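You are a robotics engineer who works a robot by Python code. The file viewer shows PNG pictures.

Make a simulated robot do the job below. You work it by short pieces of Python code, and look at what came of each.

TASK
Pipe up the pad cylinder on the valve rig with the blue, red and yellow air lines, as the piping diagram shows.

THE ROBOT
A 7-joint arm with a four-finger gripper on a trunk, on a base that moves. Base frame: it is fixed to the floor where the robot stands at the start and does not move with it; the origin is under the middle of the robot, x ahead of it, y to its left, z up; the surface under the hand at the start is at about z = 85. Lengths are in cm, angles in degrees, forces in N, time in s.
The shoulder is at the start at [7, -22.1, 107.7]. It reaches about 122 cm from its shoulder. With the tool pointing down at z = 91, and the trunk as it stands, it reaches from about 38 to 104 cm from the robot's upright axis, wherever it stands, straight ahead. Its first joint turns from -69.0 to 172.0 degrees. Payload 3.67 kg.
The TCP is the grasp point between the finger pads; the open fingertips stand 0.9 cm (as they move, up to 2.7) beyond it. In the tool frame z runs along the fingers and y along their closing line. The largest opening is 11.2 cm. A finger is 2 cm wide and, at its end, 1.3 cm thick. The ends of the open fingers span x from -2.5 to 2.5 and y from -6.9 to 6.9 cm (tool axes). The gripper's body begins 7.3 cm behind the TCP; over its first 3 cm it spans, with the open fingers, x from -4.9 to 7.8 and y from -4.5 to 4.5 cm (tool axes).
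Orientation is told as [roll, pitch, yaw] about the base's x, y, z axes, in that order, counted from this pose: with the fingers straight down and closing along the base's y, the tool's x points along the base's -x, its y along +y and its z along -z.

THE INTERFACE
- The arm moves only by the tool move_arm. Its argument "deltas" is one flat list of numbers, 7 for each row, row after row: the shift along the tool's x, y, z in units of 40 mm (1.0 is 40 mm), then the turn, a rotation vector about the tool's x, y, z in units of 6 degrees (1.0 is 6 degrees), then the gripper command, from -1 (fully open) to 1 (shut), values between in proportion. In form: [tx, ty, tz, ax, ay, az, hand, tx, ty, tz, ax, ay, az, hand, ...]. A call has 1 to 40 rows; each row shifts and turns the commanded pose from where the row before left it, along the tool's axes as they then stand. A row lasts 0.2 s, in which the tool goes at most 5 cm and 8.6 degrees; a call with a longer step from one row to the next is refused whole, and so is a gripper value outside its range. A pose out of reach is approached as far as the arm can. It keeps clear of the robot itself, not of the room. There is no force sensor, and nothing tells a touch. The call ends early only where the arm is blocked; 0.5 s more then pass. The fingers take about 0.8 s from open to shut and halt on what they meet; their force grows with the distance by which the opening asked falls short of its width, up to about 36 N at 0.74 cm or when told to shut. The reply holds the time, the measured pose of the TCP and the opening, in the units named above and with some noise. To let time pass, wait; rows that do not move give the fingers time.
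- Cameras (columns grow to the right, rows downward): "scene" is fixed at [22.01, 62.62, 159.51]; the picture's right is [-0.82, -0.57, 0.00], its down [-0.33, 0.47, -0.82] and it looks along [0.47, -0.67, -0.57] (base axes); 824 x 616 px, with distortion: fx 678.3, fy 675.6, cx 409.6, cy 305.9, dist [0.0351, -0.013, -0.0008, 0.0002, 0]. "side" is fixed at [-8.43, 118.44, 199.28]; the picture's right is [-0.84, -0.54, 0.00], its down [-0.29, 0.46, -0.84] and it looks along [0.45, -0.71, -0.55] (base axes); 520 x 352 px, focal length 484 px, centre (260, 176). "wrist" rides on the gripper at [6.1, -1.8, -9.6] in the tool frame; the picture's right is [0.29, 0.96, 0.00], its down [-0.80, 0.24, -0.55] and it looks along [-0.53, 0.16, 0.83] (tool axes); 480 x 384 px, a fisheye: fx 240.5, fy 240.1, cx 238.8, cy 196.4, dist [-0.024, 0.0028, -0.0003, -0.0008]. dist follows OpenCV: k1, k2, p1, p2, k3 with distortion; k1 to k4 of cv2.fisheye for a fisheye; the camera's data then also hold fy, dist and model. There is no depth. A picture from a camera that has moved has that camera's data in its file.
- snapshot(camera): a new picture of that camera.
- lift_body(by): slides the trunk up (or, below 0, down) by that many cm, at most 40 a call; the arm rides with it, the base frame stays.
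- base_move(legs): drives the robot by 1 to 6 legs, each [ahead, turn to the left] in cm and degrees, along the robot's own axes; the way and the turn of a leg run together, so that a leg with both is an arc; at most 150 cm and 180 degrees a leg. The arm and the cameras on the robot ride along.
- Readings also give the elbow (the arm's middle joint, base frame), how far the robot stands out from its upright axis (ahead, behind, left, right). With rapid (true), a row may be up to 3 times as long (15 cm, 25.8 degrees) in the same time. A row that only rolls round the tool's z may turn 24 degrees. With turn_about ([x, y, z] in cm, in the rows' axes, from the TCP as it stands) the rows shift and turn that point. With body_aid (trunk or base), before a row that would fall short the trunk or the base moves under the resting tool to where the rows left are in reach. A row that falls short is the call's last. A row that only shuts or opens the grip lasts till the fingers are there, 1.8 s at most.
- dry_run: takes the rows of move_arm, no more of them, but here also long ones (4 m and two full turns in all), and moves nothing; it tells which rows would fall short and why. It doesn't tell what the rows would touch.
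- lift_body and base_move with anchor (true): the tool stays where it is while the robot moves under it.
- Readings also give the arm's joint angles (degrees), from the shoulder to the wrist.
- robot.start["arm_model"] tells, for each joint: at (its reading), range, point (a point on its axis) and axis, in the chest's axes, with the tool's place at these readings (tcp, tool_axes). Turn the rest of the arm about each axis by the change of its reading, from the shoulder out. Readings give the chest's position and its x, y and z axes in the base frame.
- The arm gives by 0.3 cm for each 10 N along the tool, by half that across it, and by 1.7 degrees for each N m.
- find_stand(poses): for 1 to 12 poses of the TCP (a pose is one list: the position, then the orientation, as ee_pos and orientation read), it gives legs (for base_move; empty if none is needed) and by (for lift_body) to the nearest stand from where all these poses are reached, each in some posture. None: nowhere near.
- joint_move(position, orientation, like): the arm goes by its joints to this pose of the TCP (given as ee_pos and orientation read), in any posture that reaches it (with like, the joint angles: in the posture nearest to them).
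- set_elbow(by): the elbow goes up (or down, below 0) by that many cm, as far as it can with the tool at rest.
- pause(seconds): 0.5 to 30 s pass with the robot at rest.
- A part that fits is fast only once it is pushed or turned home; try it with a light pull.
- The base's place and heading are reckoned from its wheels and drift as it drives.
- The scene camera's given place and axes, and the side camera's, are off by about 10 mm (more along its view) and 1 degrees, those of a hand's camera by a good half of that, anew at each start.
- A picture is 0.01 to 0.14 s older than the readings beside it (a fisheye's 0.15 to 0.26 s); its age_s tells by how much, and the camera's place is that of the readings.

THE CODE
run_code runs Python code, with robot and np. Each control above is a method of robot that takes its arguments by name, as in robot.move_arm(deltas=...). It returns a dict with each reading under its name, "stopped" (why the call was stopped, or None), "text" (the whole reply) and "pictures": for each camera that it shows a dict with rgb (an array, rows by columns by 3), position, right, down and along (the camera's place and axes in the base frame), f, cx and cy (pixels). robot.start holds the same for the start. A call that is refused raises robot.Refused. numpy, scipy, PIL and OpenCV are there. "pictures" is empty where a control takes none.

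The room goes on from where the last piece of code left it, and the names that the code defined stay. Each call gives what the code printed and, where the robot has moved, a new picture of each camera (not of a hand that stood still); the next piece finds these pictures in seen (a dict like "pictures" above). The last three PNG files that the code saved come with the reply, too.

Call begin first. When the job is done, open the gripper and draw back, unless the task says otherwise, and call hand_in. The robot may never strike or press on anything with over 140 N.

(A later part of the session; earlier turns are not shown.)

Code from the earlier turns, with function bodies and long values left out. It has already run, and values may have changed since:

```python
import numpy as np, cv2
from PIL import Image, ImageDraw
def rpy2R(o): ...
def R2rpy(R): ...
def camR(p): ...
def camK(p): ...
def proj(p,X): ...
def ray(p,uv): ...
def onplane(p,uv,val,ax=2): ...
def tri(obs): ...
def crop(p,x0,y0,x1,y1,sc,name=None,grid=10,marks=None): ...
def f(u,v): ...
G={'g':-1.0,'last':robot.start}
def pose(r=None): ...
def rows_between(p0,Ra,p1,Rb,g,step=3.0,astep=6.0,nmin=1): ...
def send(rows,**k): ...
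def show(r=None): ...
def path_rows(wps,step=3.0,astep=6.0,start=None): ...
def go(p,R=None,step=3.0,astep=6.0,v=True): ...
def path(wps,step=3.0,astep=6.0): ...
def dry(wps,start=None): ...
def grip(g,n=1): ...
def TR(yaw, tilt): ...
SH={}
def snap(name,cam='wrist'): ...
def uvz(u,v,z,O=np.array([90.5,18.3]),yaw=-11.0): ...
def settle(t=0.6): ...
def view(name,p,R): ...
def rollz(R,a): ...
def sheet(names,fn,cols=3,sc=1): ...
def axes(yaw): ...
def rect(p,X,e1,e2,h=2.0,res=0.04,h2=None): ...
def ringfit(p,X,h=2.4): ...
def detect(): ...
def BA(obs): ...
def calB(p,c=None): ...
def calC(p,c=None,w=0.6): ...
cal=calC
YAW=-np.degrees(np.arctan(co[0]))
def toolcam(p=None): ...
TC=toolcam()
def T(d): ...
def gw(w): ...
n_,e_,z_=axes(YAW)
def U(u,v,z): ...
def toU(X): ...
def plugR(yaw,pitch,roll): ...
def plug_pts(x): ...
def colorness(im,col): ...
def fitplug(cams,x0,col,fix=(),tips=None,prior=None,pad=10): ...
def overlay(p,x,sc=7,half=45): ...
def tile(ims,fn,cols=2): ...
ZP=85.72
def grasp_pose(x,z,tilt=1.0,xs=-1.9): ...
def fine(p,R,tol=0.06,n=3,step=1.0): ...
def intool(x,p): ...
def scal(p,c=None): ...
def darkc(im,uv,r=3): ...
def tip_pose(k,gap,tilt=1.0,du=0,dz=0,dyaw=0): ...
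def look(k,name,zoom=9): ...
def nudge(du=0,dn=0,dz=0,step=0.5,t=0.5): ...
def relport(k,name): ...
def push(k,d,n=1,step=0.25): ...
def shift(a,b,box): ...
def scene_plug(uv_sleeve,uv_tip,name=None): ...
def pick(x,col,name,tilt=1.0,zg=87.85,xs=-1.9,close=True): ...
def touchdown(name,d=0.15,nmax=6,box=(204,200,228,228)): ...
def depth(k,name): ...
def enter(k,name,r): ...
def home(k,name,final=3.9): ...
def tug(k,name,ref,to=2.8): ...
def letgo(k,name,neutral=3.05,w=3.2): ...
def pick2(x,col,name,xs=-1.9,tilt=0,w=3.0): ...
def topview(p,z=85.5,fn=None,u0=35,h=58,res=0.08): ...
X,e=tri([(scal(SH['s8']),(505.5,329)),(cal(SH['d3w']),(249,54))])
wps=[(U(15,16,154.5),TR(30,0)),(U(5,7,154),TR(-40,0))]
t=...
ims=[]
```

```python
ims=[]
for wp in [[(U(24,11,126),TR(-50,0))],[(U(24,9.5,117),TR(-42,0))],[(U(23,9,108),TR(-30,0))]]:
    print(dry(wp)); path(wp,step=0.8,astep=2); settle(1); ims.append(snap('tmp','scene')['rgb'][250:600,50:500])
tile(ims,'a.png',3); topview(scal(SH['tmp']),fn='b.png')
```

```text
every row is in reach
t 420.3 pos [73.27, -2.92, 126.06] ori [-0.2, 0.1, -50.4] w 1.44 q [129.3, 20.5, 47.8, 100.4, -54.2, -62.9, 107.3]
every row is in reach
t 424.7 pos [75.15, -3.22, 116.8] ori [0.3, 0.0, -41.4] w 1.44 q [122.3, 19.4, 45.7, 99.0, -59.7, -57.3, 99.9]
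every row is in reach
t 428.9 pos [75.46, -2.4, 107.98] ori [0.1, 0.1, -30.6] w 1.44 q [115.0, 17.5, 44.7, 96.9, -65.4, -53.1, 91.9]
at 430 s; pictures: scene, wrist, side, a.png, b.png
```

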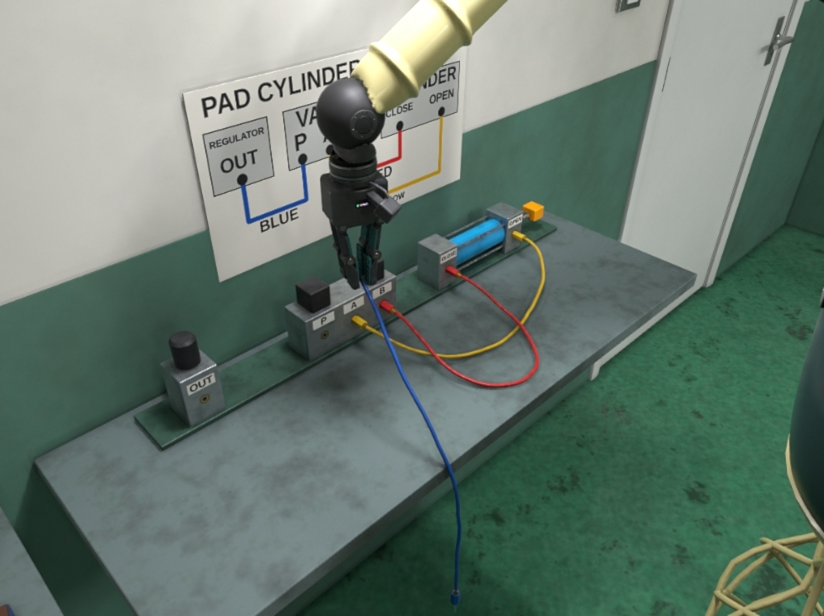

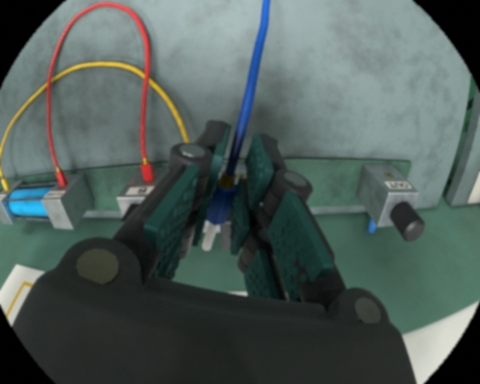

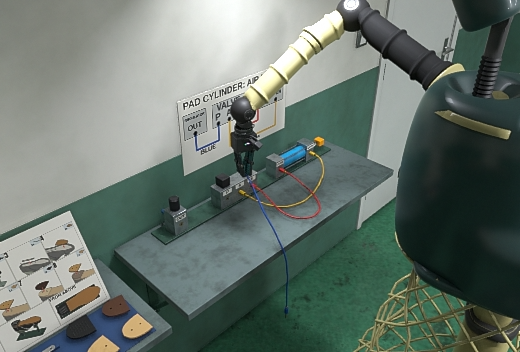

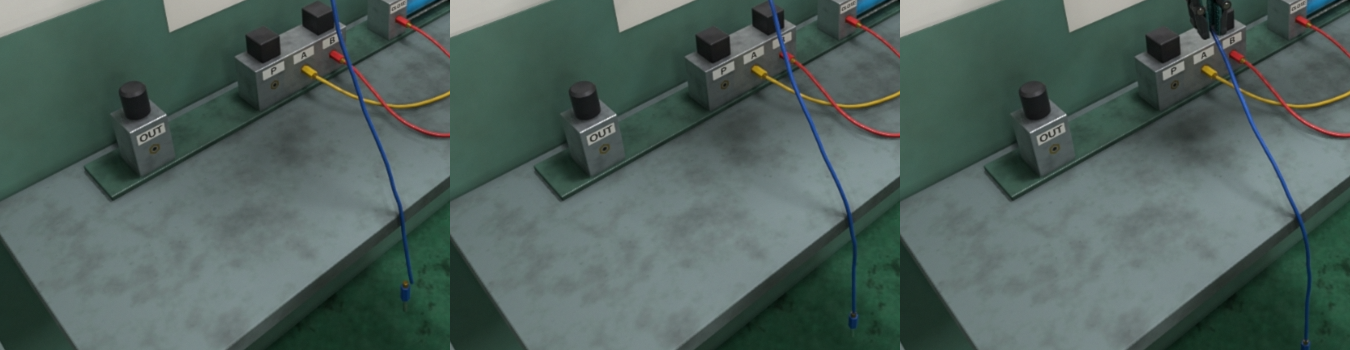

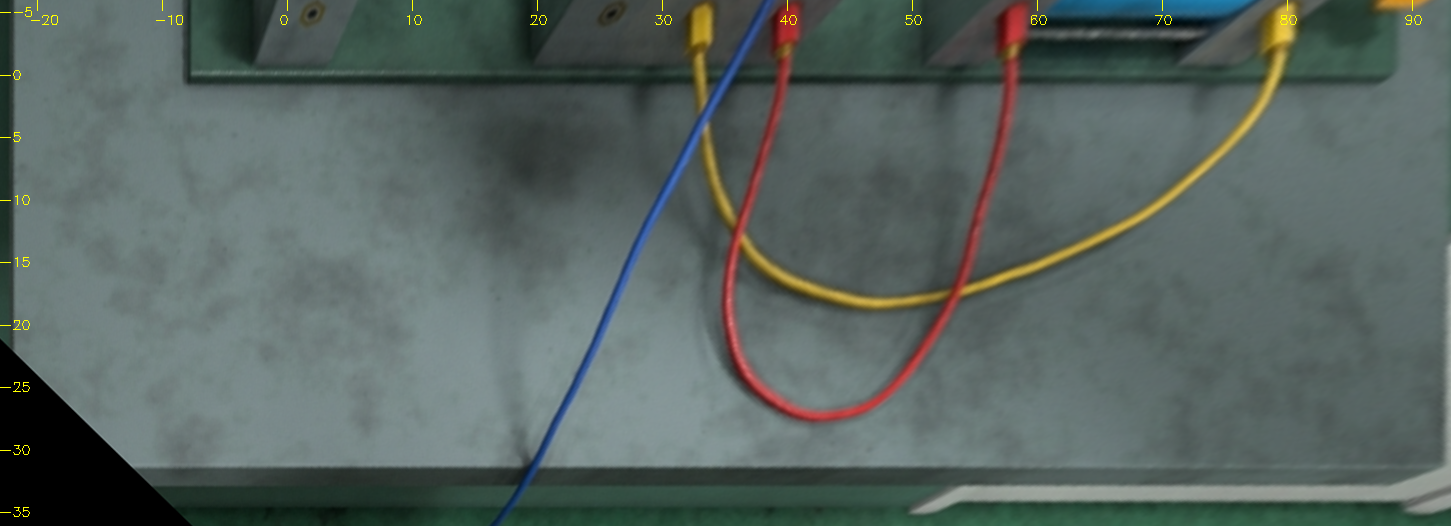

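```python
up=[(U(20,14,130),TR(-35,0)),(U(18,16,153.5),TR(-45,0)),(U(3,10,154),TR(-102,0))]
lay=[(U(2,10,149),TR(-102,0)),(U(8,10,146.5),TR(-102,0)),(U(18,10,138),TR(-102,0)),(U(29,10,125),TR(-102,0)),(U(39,10,111),TR(-102,0)),(U(47,10,99),TR(-102,0))]
fin=[(U(36,12,98),TR(-75,0)),(U(27,11,96),TR(-40,0)),(U(22.5,9,93),TR(YAW,0))]
t=dry(up+lay+fin); print(t)
if 'every' in t:
    path(up,step=0.8,astep=2.5); settle(6); w=snap('d5w'); ps=snap('s10','scene')
```

```text
every row is in reach
t 448.0 pos [78.59, 17.35, 154.06] ori [0.2, -0.4, -101.6] w 1.44 q [138.5, -5.0, 48.8, 60.7, -27.5, -86.9, 145.8]
at 454 s; pictures: scene, wrist, side
```

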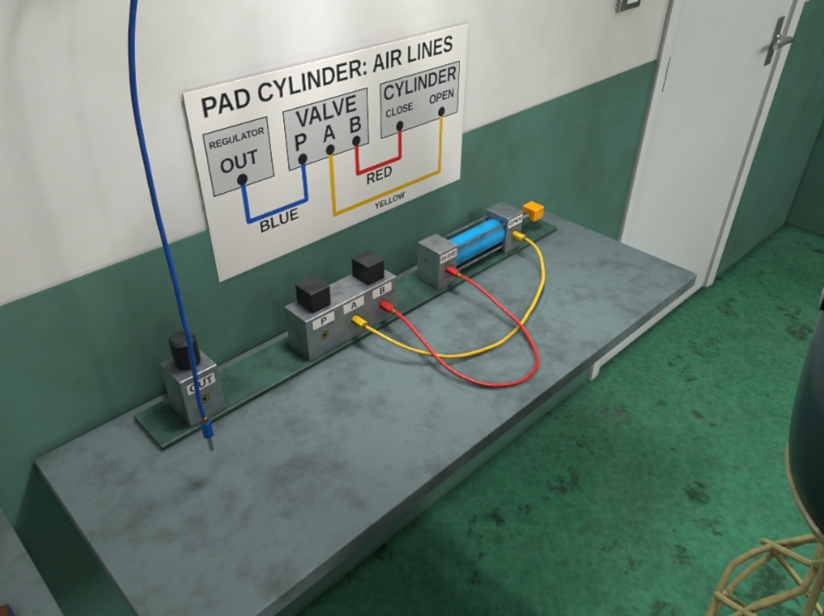

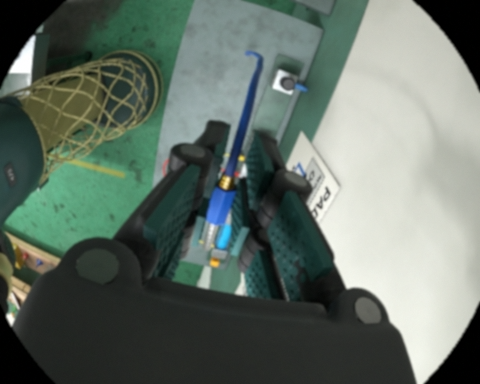

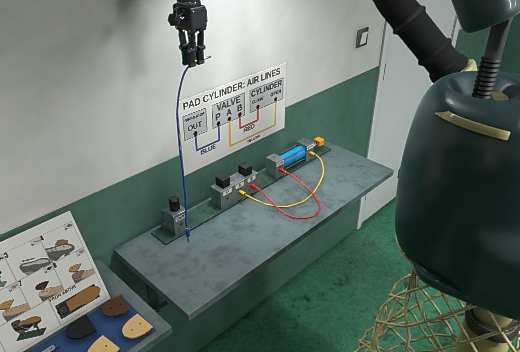

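```python
Rr=TR(-102,0); ims=[]
for wp in [[(U(-1,10,151),Rr),(U(-1,10,149),Rr),(U(8,10,146.5),Rr),(U(15,10,142),Rr)],[(U(23,10,136),Rr),(U(34,10,124),Rr)],[(U(43,10,111),Rr),(U(48,10.5,101),Rr)]]:
    t=dry(wp); print(t)
    if 'every' not in t: break
    path(wp,step=0.7,astep=2); settle(1); ims.append(snap('tmp','scene')['rgb'][250:600,30:500])
tile(ims,'a.png',3); topview(scal(SH['tmp']),fn='b.png')
```

```text
every row is in reach
t 461.9 pos [76.47, 5.86, 141.8] ori [0.0, 0.3, -102.1] w 1.44 q [139.7, 7.1, 44.3, 84.5, -33.2, -70.9, 147.8]
every row is in reach
t 471.1 pos [72.26, -13.02, 123.94] ori [-0.2, 0.0, -102.0] w 1.44 q [138.2, 20.7, 30.8, 105.6, -45.5, -52.6, 146.4]
every row is in reach
t 480.3 pos [68.91, -26.48, 101.17] ori [-0.2, 0.0, -102.0] w 1.44 q [125.4, 25.4, 16.2, 109.3, -60.6, -32.4, 147.1]
at 481 s; pictures: scene, wrist, side, a.png, b.png
```

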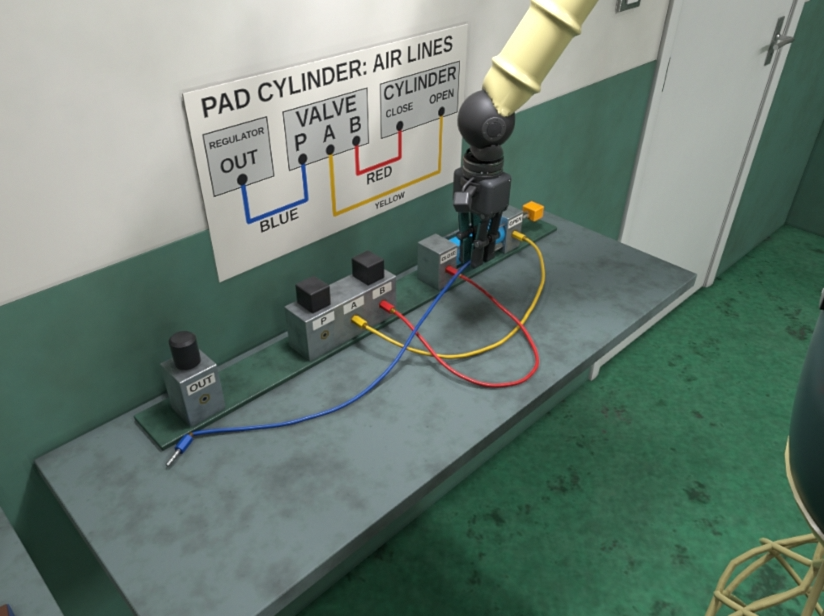

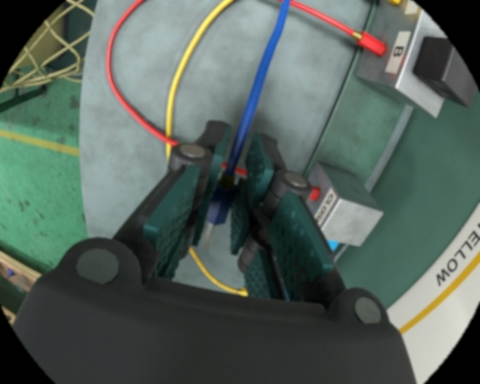

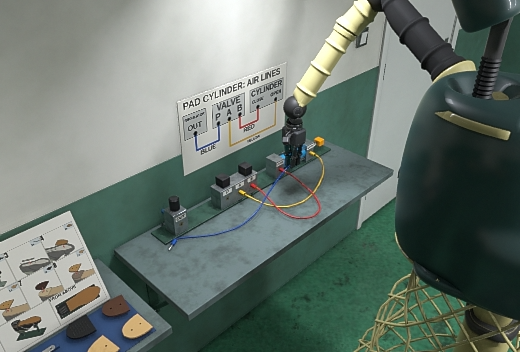

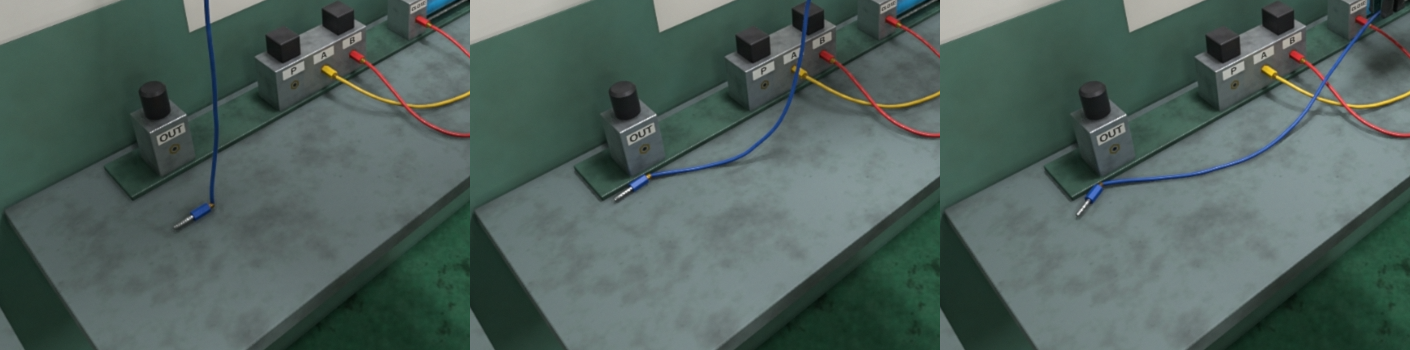

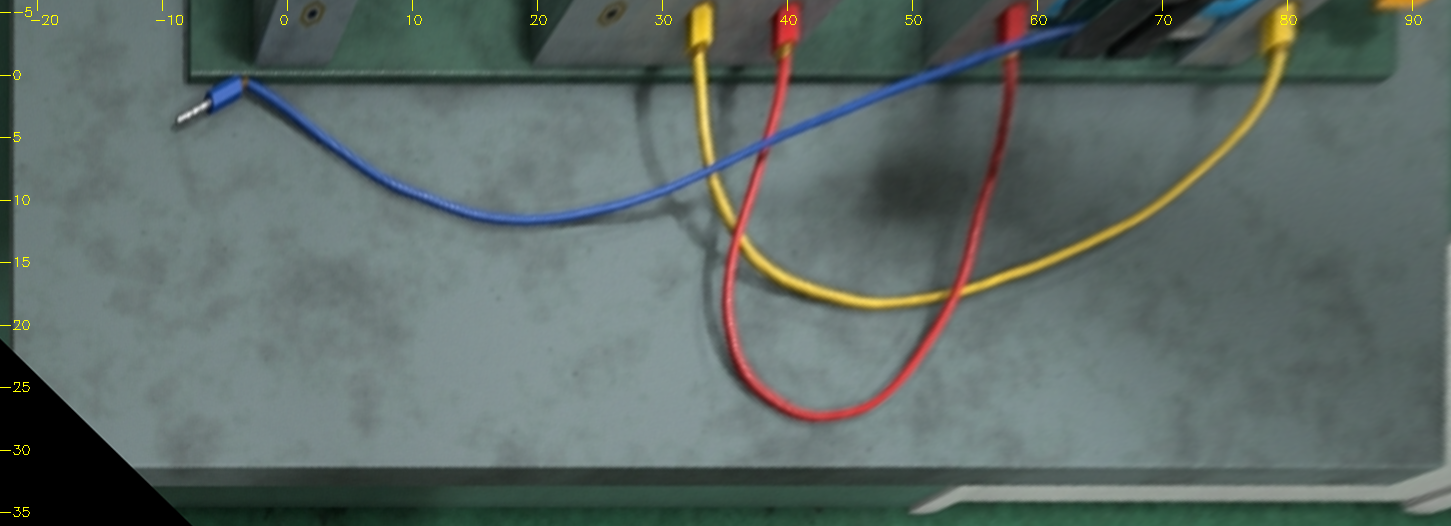

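```python
wp=[(U(50,20,99),TR(-108,0)),(U(56,24,97),TR(-112,0))]
t=dry(wp); print(t)
if 'every' in t:
    path(wp,step=0.7,astep=2); settle(1); topview(scal(snap('tmp','scene')),fn='b.png')
```

```text
every row is in reach
t 486.9 pos [54.34, -31.64, 96.87] ori [0.0, 0.2, -111.9] w 1.44 q [127.4, 9.7, -6.4, 126.0, -45.3, -1.1, 145.7]
at 488 s; pictures: scene, wrist, side, b.png
```

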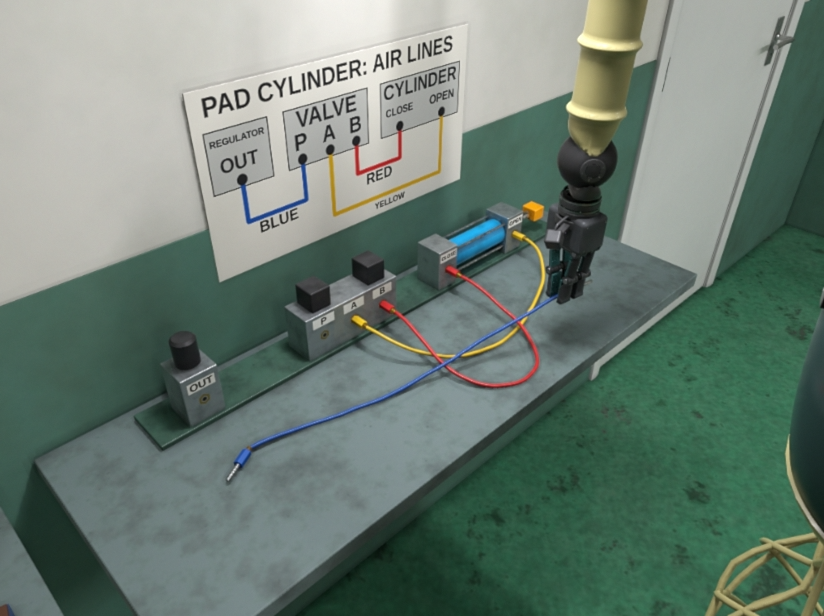

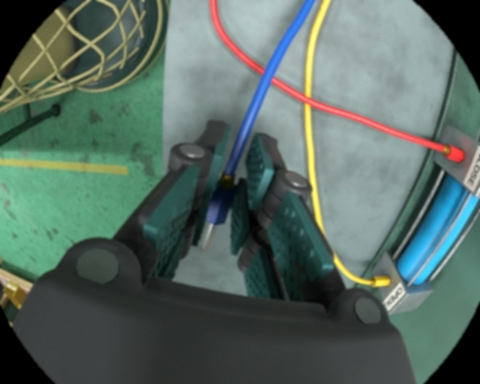

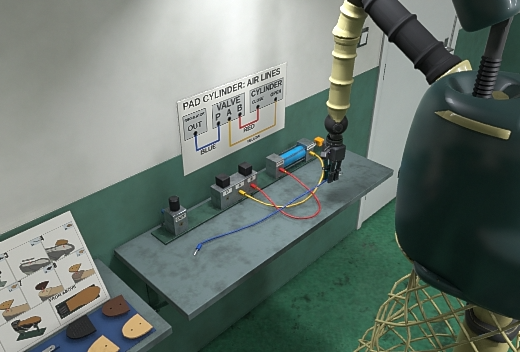

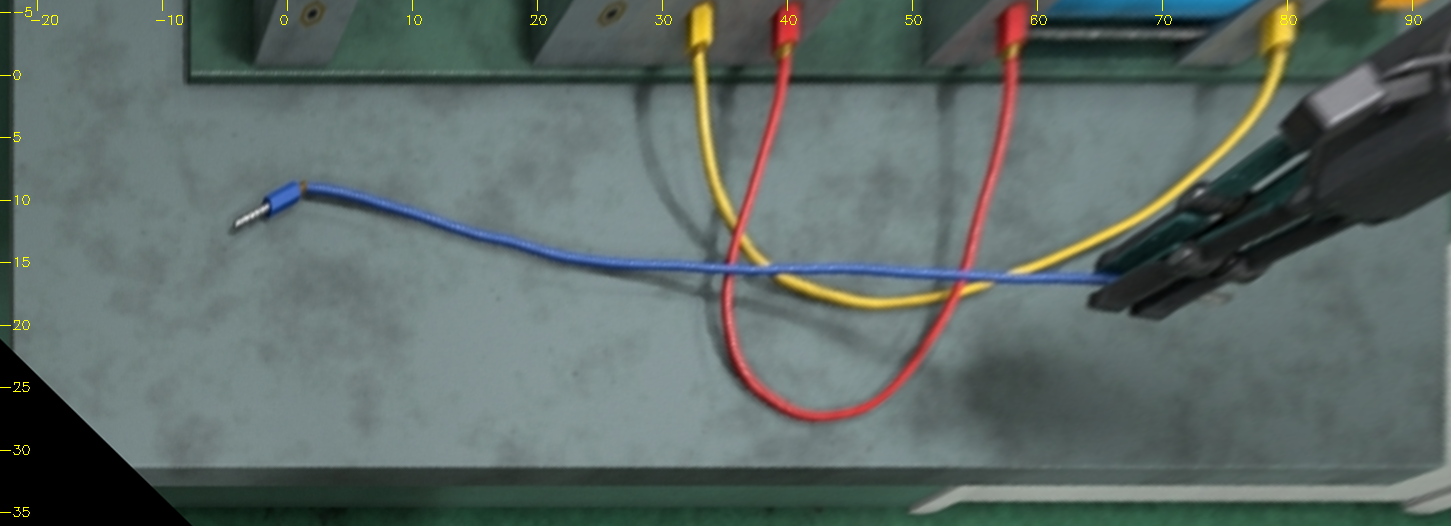

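```python
r=robot.lift_body(by=-25,anchor=True); G['last']=r; show(); print(r['chest position'],r['stopped'])
ims=[]
for wp in [[(U(50,16,98),TR(-90,0)),(U(44,12,97.5),TR(-70,0))],[(U(33,11,97),TR(-45,0))]]:
    t=dry(wp); print(t)
    if 'every' not in t: break
    path(wp,step=0.7,astep=2); settle(1); ims.append(topview(scal(snap('tmp','scene'))))
tile(ims,'b.png',1)
```

```text
t 492.1 pos [54.33, -31.68, 97.06] ori [0.0, 0.1, -112.0] w 1.44 q [159.5, 23.4, -0.1, 130.7, -41.2, -34.3, 139.1]
[-0.07, 0.04, 113.81] None
every row is in reach
t 497.9 pos [68.3, -22.15, 97.2] ori [-0.1, -0.2, -70.0] w 1.44 q [144.0, 24.9, 20.5, 112.7, -46.0, -47.4, 108.6]
every row is in reach
t 502.6 pos [71.73, -11.84, 96.99] ori [0.0, 0.1, -45.1] w 1.44 q [136.5, 20.2, 31.6, 106.5, -47.5, -51.1, 92.1]
at 504 s; pictures: scene, wrist, side, b.png
```

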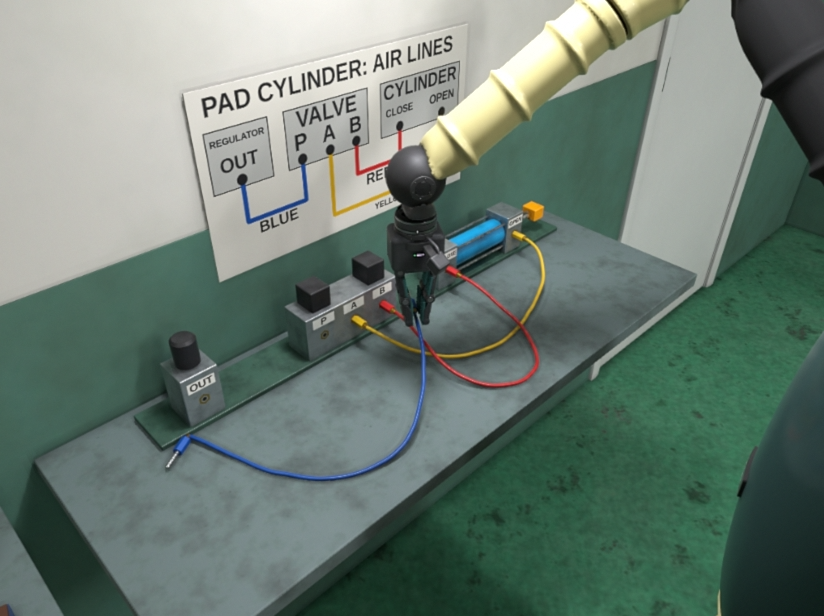

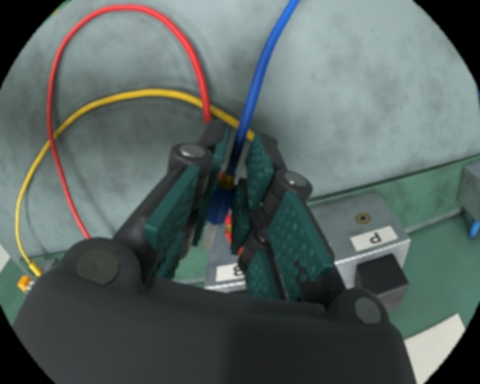

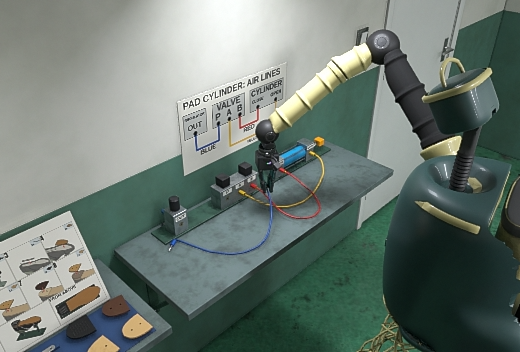

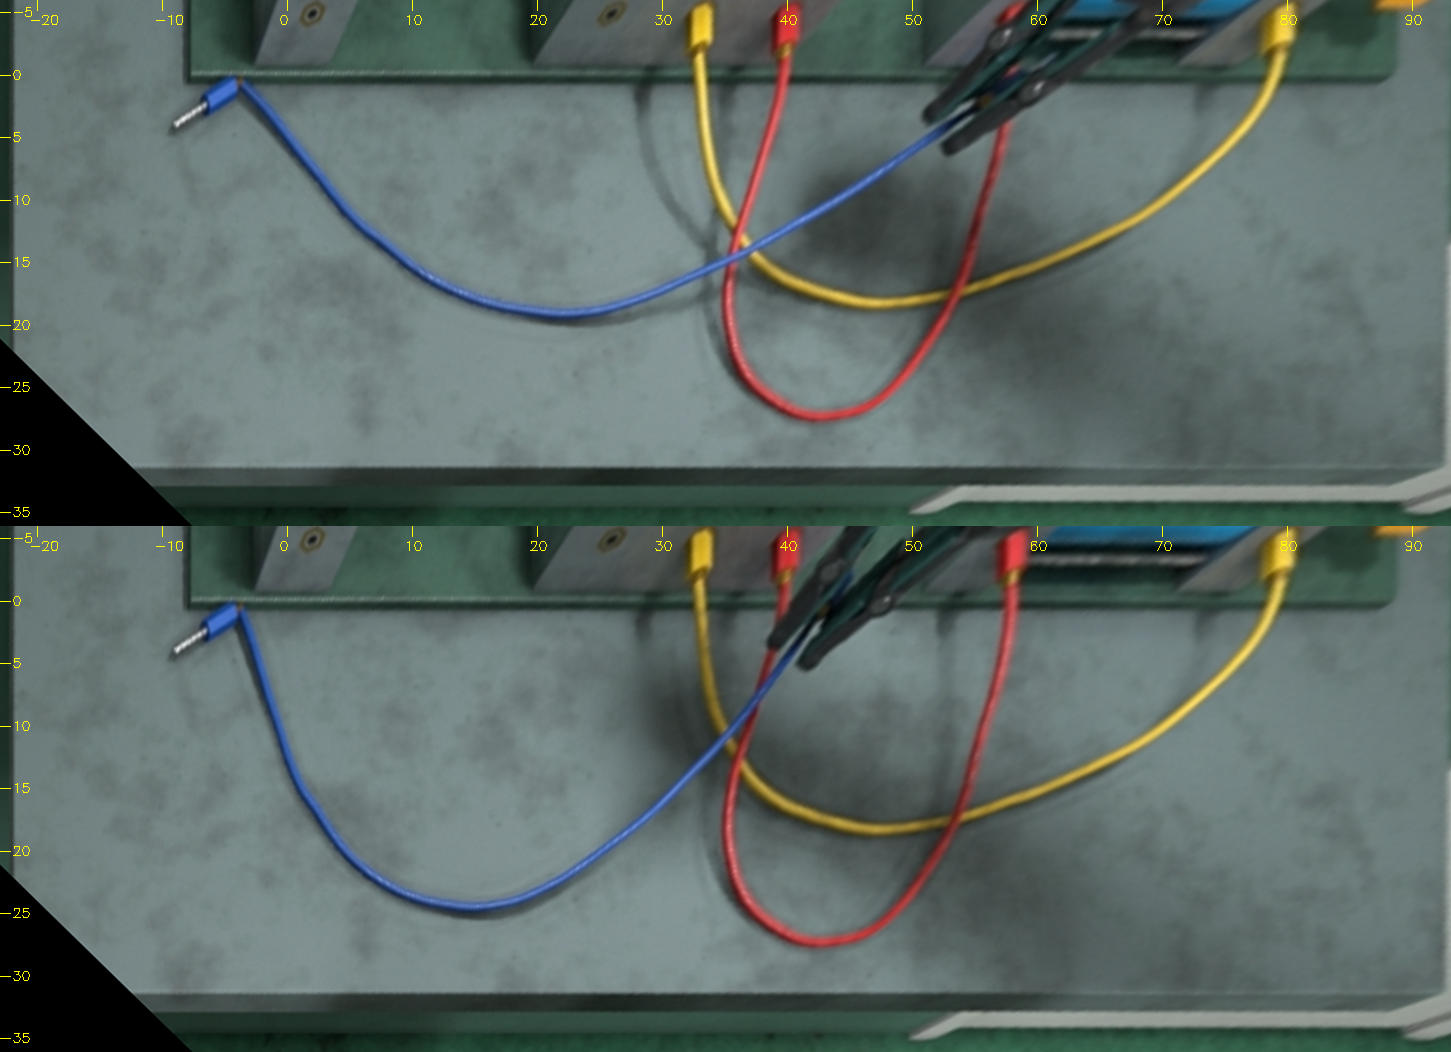

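```python
TIP=np.array([-6.6,0.09,1.95]); print(proj(TC,TIP))
pe,Re=tip_pose('P',1.3,tilt=0.3)
wp=[(U(24,10,96),TR(-20,0)),(U(22.5,9,93),TR(YAW,0)),(pe,Re)]
t=dry(wp); print(t)
if 'every' in t:
    path(wp,step=0.7,astep=2); fine(pe,Re,tol=.15,n=1); look('P','bL5'); r=relport('P','bL5')
    tile([np.array(crop(SH[n],175,165,255,285,5,marks=proj(TC,TIP))) for n in ['bL4e','bLu2','bL5']],'b.png',3)
```

```text
[[205.4  249.12]]
every row is in reach
t 508.2 pos [76.88, -2.23, 91.81] ori [0.0, -0.1, -11.7] w 1.44 q [124.4, 14.7, 41.0, 95.8, -53.2, -54.4, 65.6]
fine 0 [-0.06  0.    0.13] [-0.45 -0.21  0.26]
tip-port (u,gap,z) [-0.02  1.31  0.17] w 1.44 ori [-0.4, -0.6, -11.6]
visual tip-port [0.02 1.31 0.09] score 0.92 port px [202.35 259.23]
at 510 s; pictures: scene, wrist, side, a.png, b.png
```

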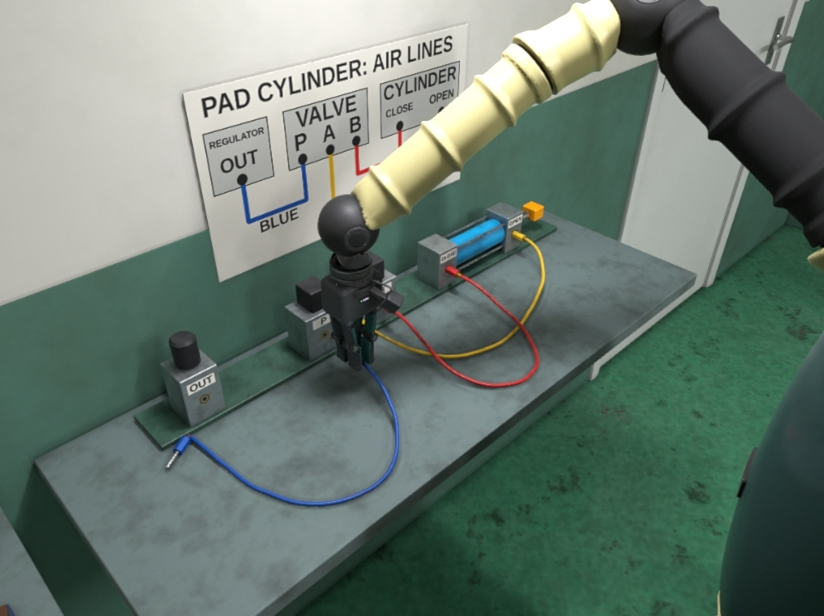

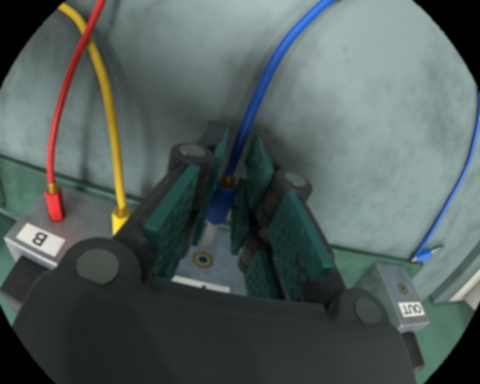

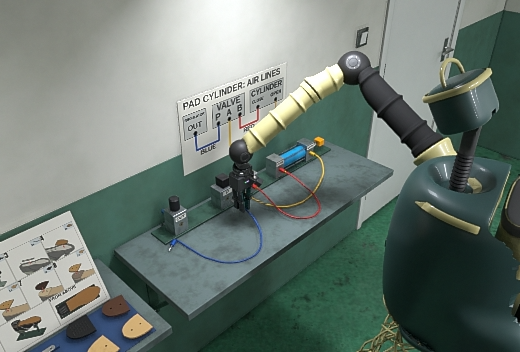

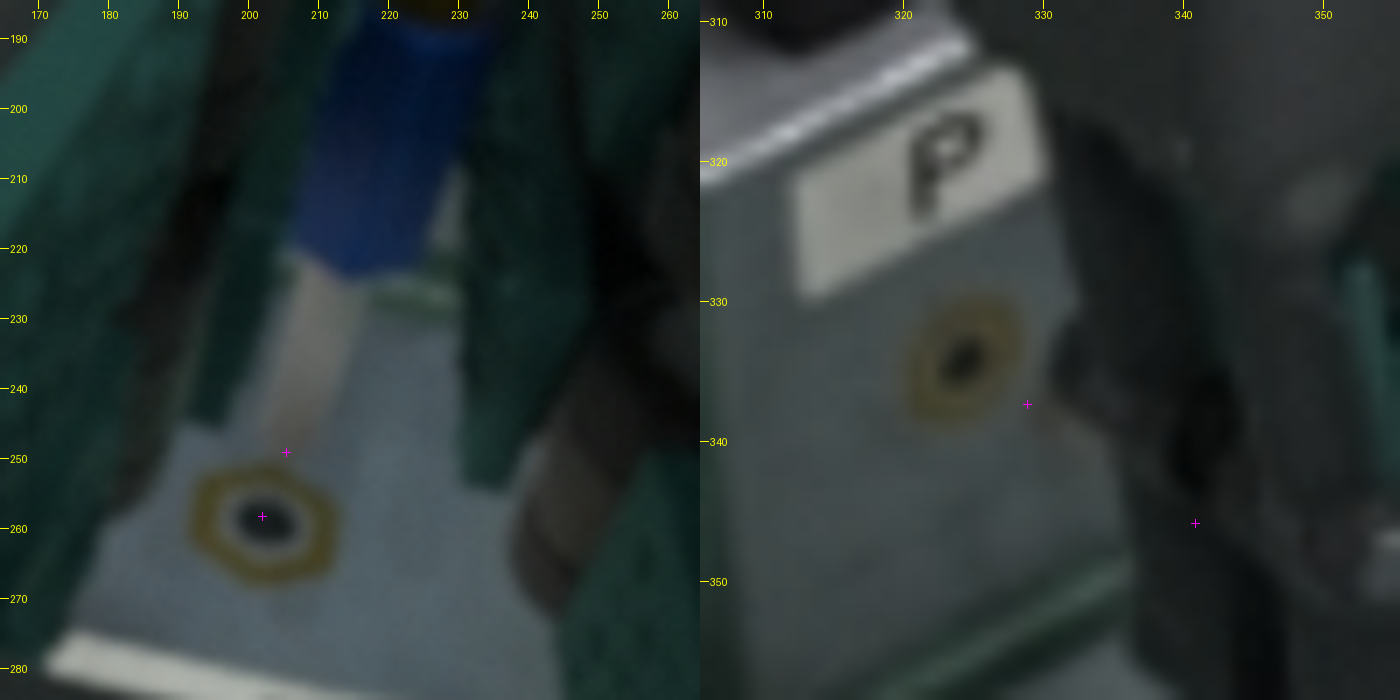

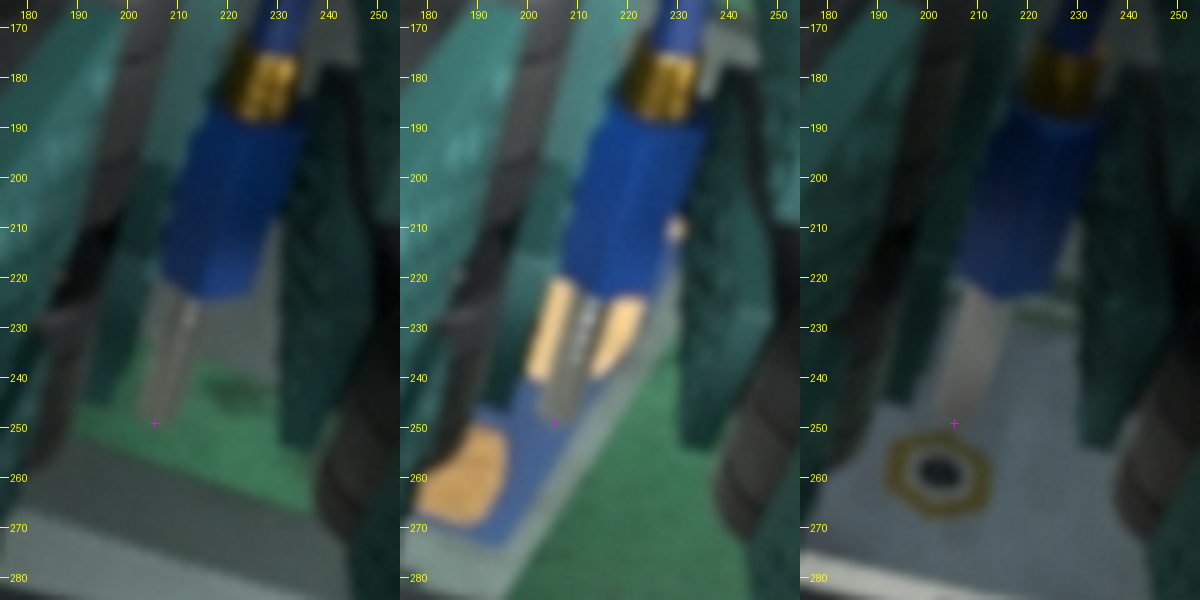

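```python
SB=(212,172,238,196)
enter('P','bL',np.array([0.02,1.28,0.08]))
```

```text
tip-port (u,gap,z) [-0.    0.24  0.06] w 1.44 ori [-0.4, -0.6, -11.6]
moved [0.09 0.52 0.  ] depth 0.23 [-0.2, -0.7, -11.7] 1.44
moved [-0.16  0.49 -0.01] depth 0.72 [-0.1, -0.8, -11.6] 1.44
tip-port (u,gap,z) [-0.05 -0.69  0.15] w 1.44 ori [-0.1, -0.8, -11.6]
cmd 0.85 slip [ 0.03 -0.16  0.95]
at 514 s; pictures: scene, wrist, side, a.png, b.png
```

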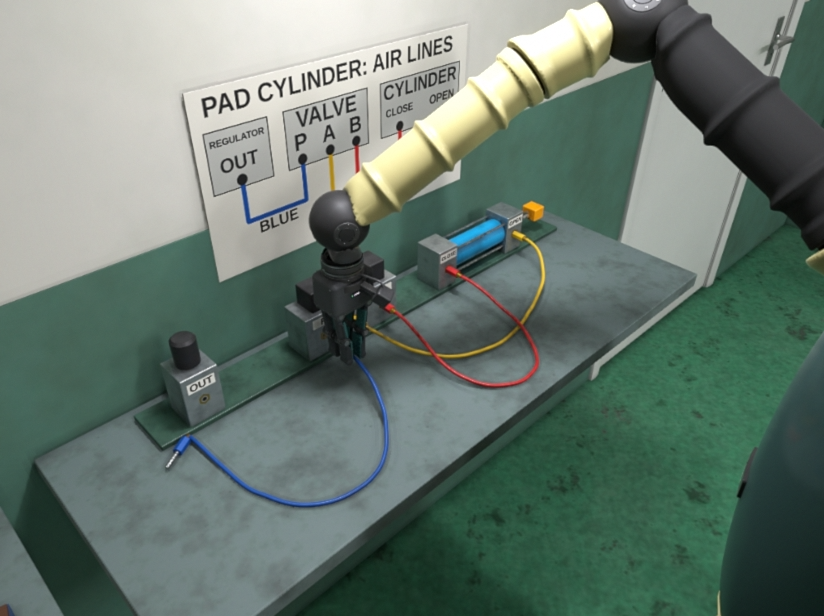

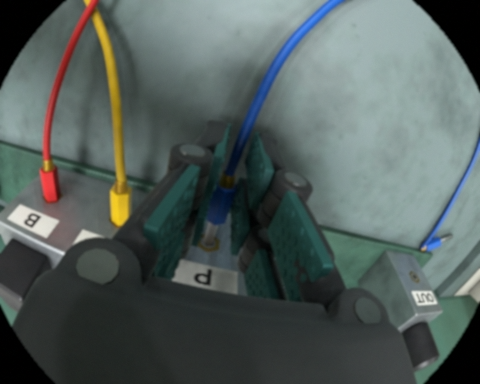

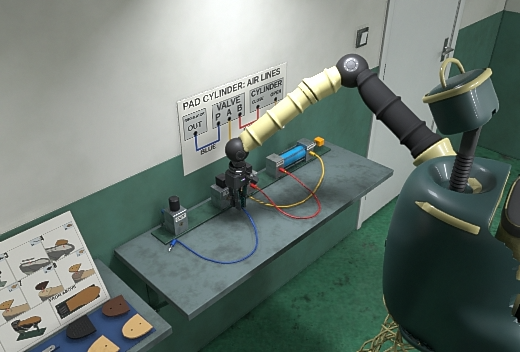

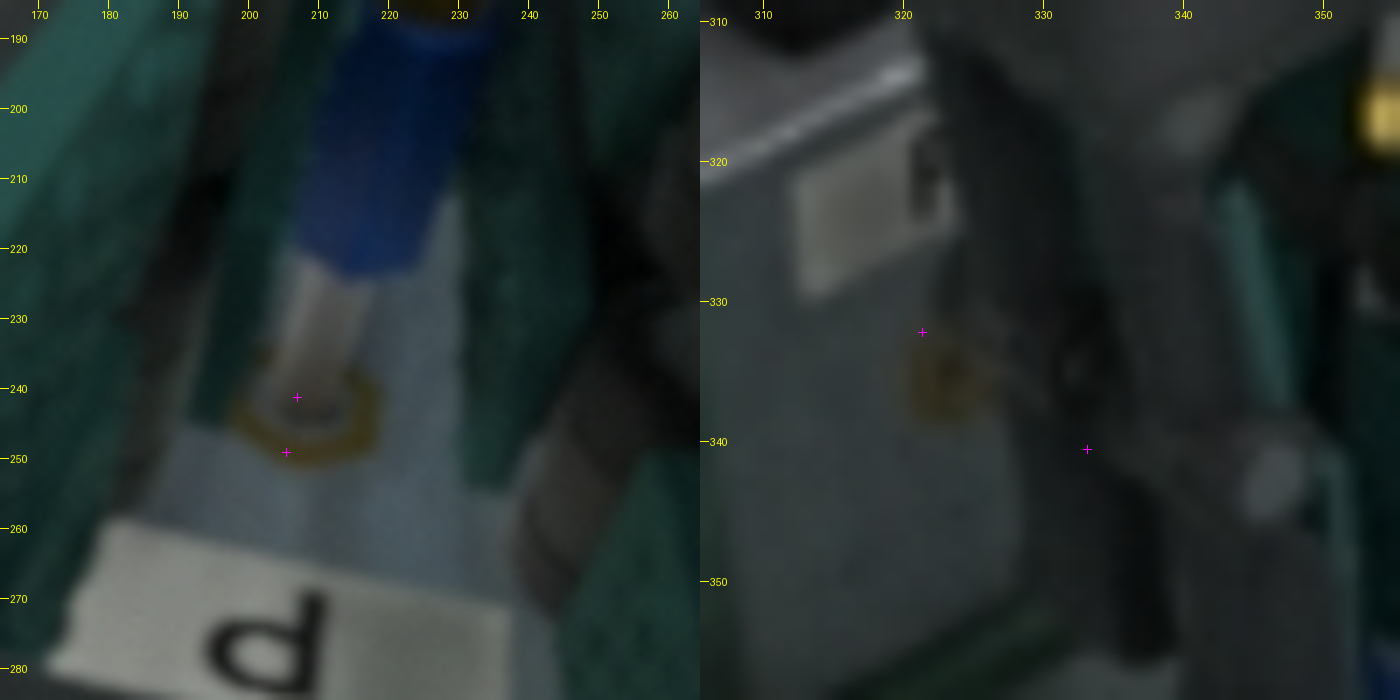

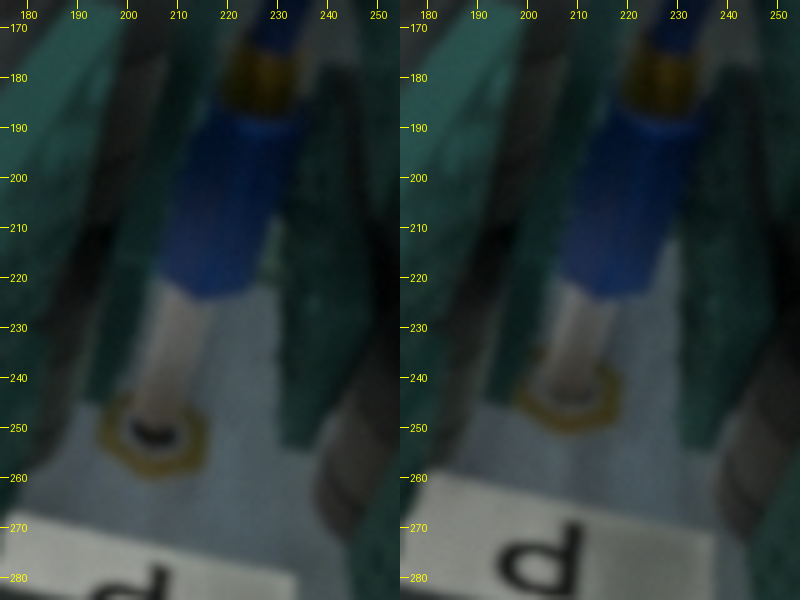

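```python
G['cmd']=0.75
ns=home('P','bL',final=3.85); n=tug('P','bL',ns[-1],to=2.65)
tile([np.array(crop(SH[m],175,165,255,285,4)) for m in ns[-3:]+[n]],'b.png',4)
```

```text
cmd 1.20 depth 1.09 label [ 0.91 -2.55  0.97] slip [-0.15 -0.06  0.98] [-0.2, -0.6, -11.7] 1.44
cmd 1.65 depth 1.43 label [ 1.43 -4.54  0.94] slip [-0.1  -0.21  0.98] [-0.2, -0.3, -11.9] 1.44
cmd 2.10 depth 1.79 label [ 0.63 -3.12  0.97] slip [-0.09 -0.16  0.97] [-0.3, -0.3, -11.9] 1.44
cmd 2.55 depth 1.99 label [ 0.7  -2.3   0.98] slip [-0.09 -0.11  0.96] [-0.3, -0.2, -12.0] 1.44
cmd 3.00 depth 2.41 label [ 1.45 -4.25  0.94] slip [-0.04 -0.1   0.96] [-0.3, -0.2, -11.9] 1.44
cmd 3.28 depth 2.79 label [ 1.83 -4.85  0.96] slip [ 0.09 -0.14  0.95] [-0.2, 0.0, -11.8] 1.44
cmd 3.56 depth 2.96 label [ 0.51 -1.96  0.97] slip [-0.   -0.3   0.93] [-0.3, -0.1, -11.9] 1.44
cmd 3.84 depth 2.97 label [ 0.12 -0.51  0.96] slip [-0.03 -0.29  0.92] [-0.5, 0.5, -11.9] 1.44
pull: cmd 2.65 depth 2.99 label [0.09 1.21 0.99] slip [-0.    0.06  0.93] [0.0, -0.8, -11.7]
at 525 s; pictures: scene, wrist, side, b.png
```

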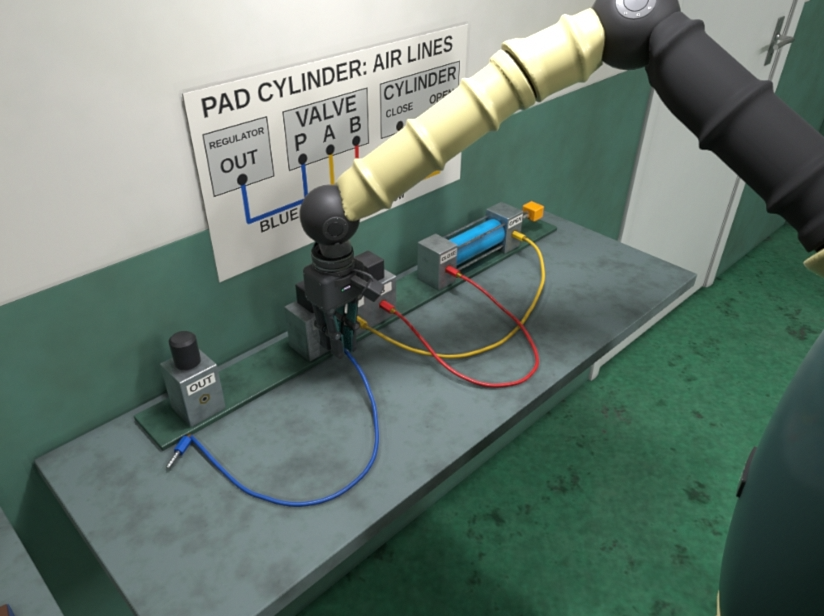

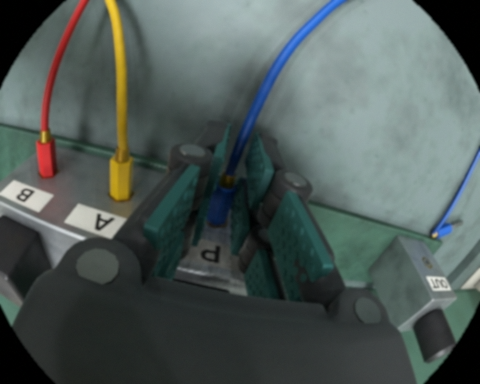

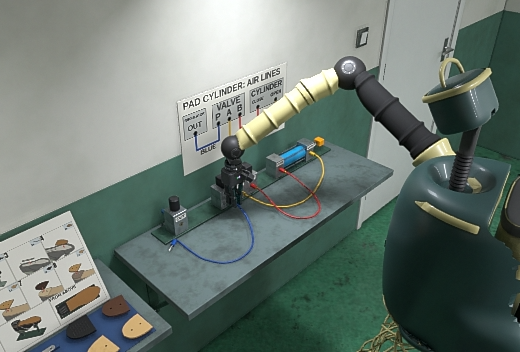

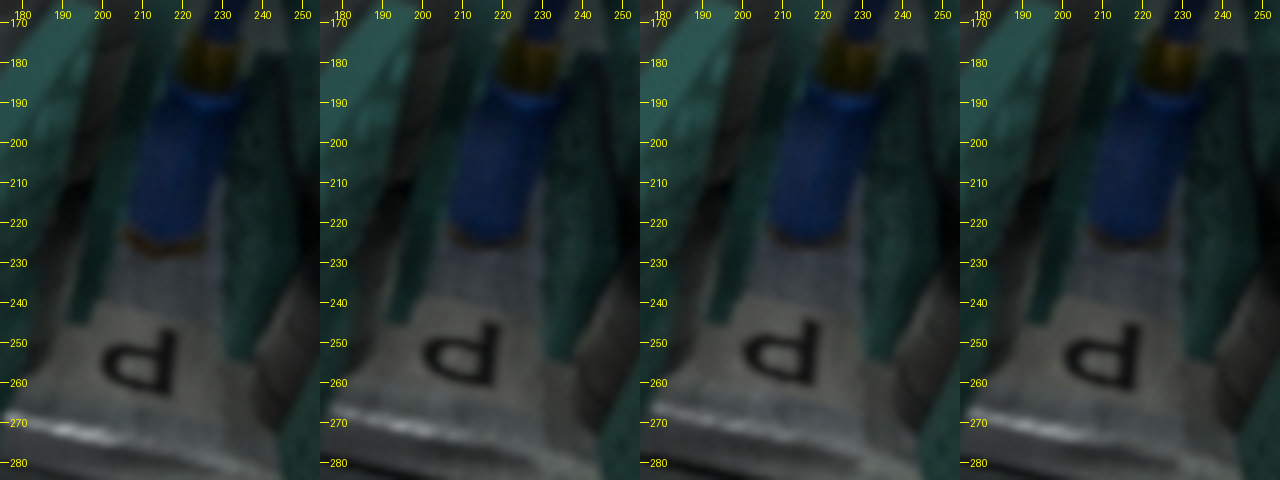

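```python
nudge(0,4.0-G['cmd'],0,step=.3); G['cmd']=4.0; settle(.6); snap('bLh9'); print(depth('P','bLh9'),shift(ns[-1],'bLh9',(204,236,228,262)))
letgo('P','bL',neutral=3.05)
ps=snap('s11','scene'); crop(ps,150,420,230,490,10,'b.png')
S=scal(ps); a=onplane(S,(183,444),ZP); b=onplane(S,(167,468),ZP); x=np.r_[a,np.degrees(np.arctan2(b[1]-a[1],b[0]-a[0])),0,30]; print(x,toU(a),toU(b))
wp=[(U(10,14,102),TR(10,0)),(U(-7,10,95),TR(-5,10))]
t=dry(wp); print(t)
if 'every' in t:
    grip(gw(6)); path(wp); settle(); snap('bR0'); crop(SH['bR0'],120,80,360,300,5,'a.png')
```

```text
2.9706504207211077 [ 0.12 -0.16  0.99]
t 529.9 pos [81.01, -3.15, 92.04] ori [-0.2, -0.3, -11.9] w 3.26 q [122.0, 14.3, 41.3, 89.2, -52.1, -57.1, 61.4]
t 532.5 pos [76.21, -2.21, 100.99] ori [-0.1, -0.6, -11.9] w 3.26 q [130.4, 16.4, 43.6, 96.0, -49.5, -60.6, 64.1]
[ 88.48  23.85  85.72 111.98   0.    30.  ] [-5.34  1.83 85.72] [-9.19  4.41 85.72]
every row is in reach
t 533.1 pos [76.19, -2.3, 100.92] ori [-0.1, -0.6, -11.9] w 6.01 q [130.4, 16.3, 43.6, 96.0, -49.4, -60.6, 64.1]
t 536.5 pos [80.63, 27.24, 94.88] ori [-0.3, -10.1, -4.7] w 6.01 q [119.4, -12.0, 48.4, 70.8, -52.0, -58.8, 69.0]
at 537 s; pictures: scene, wrist, side, b.png, a.png
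```

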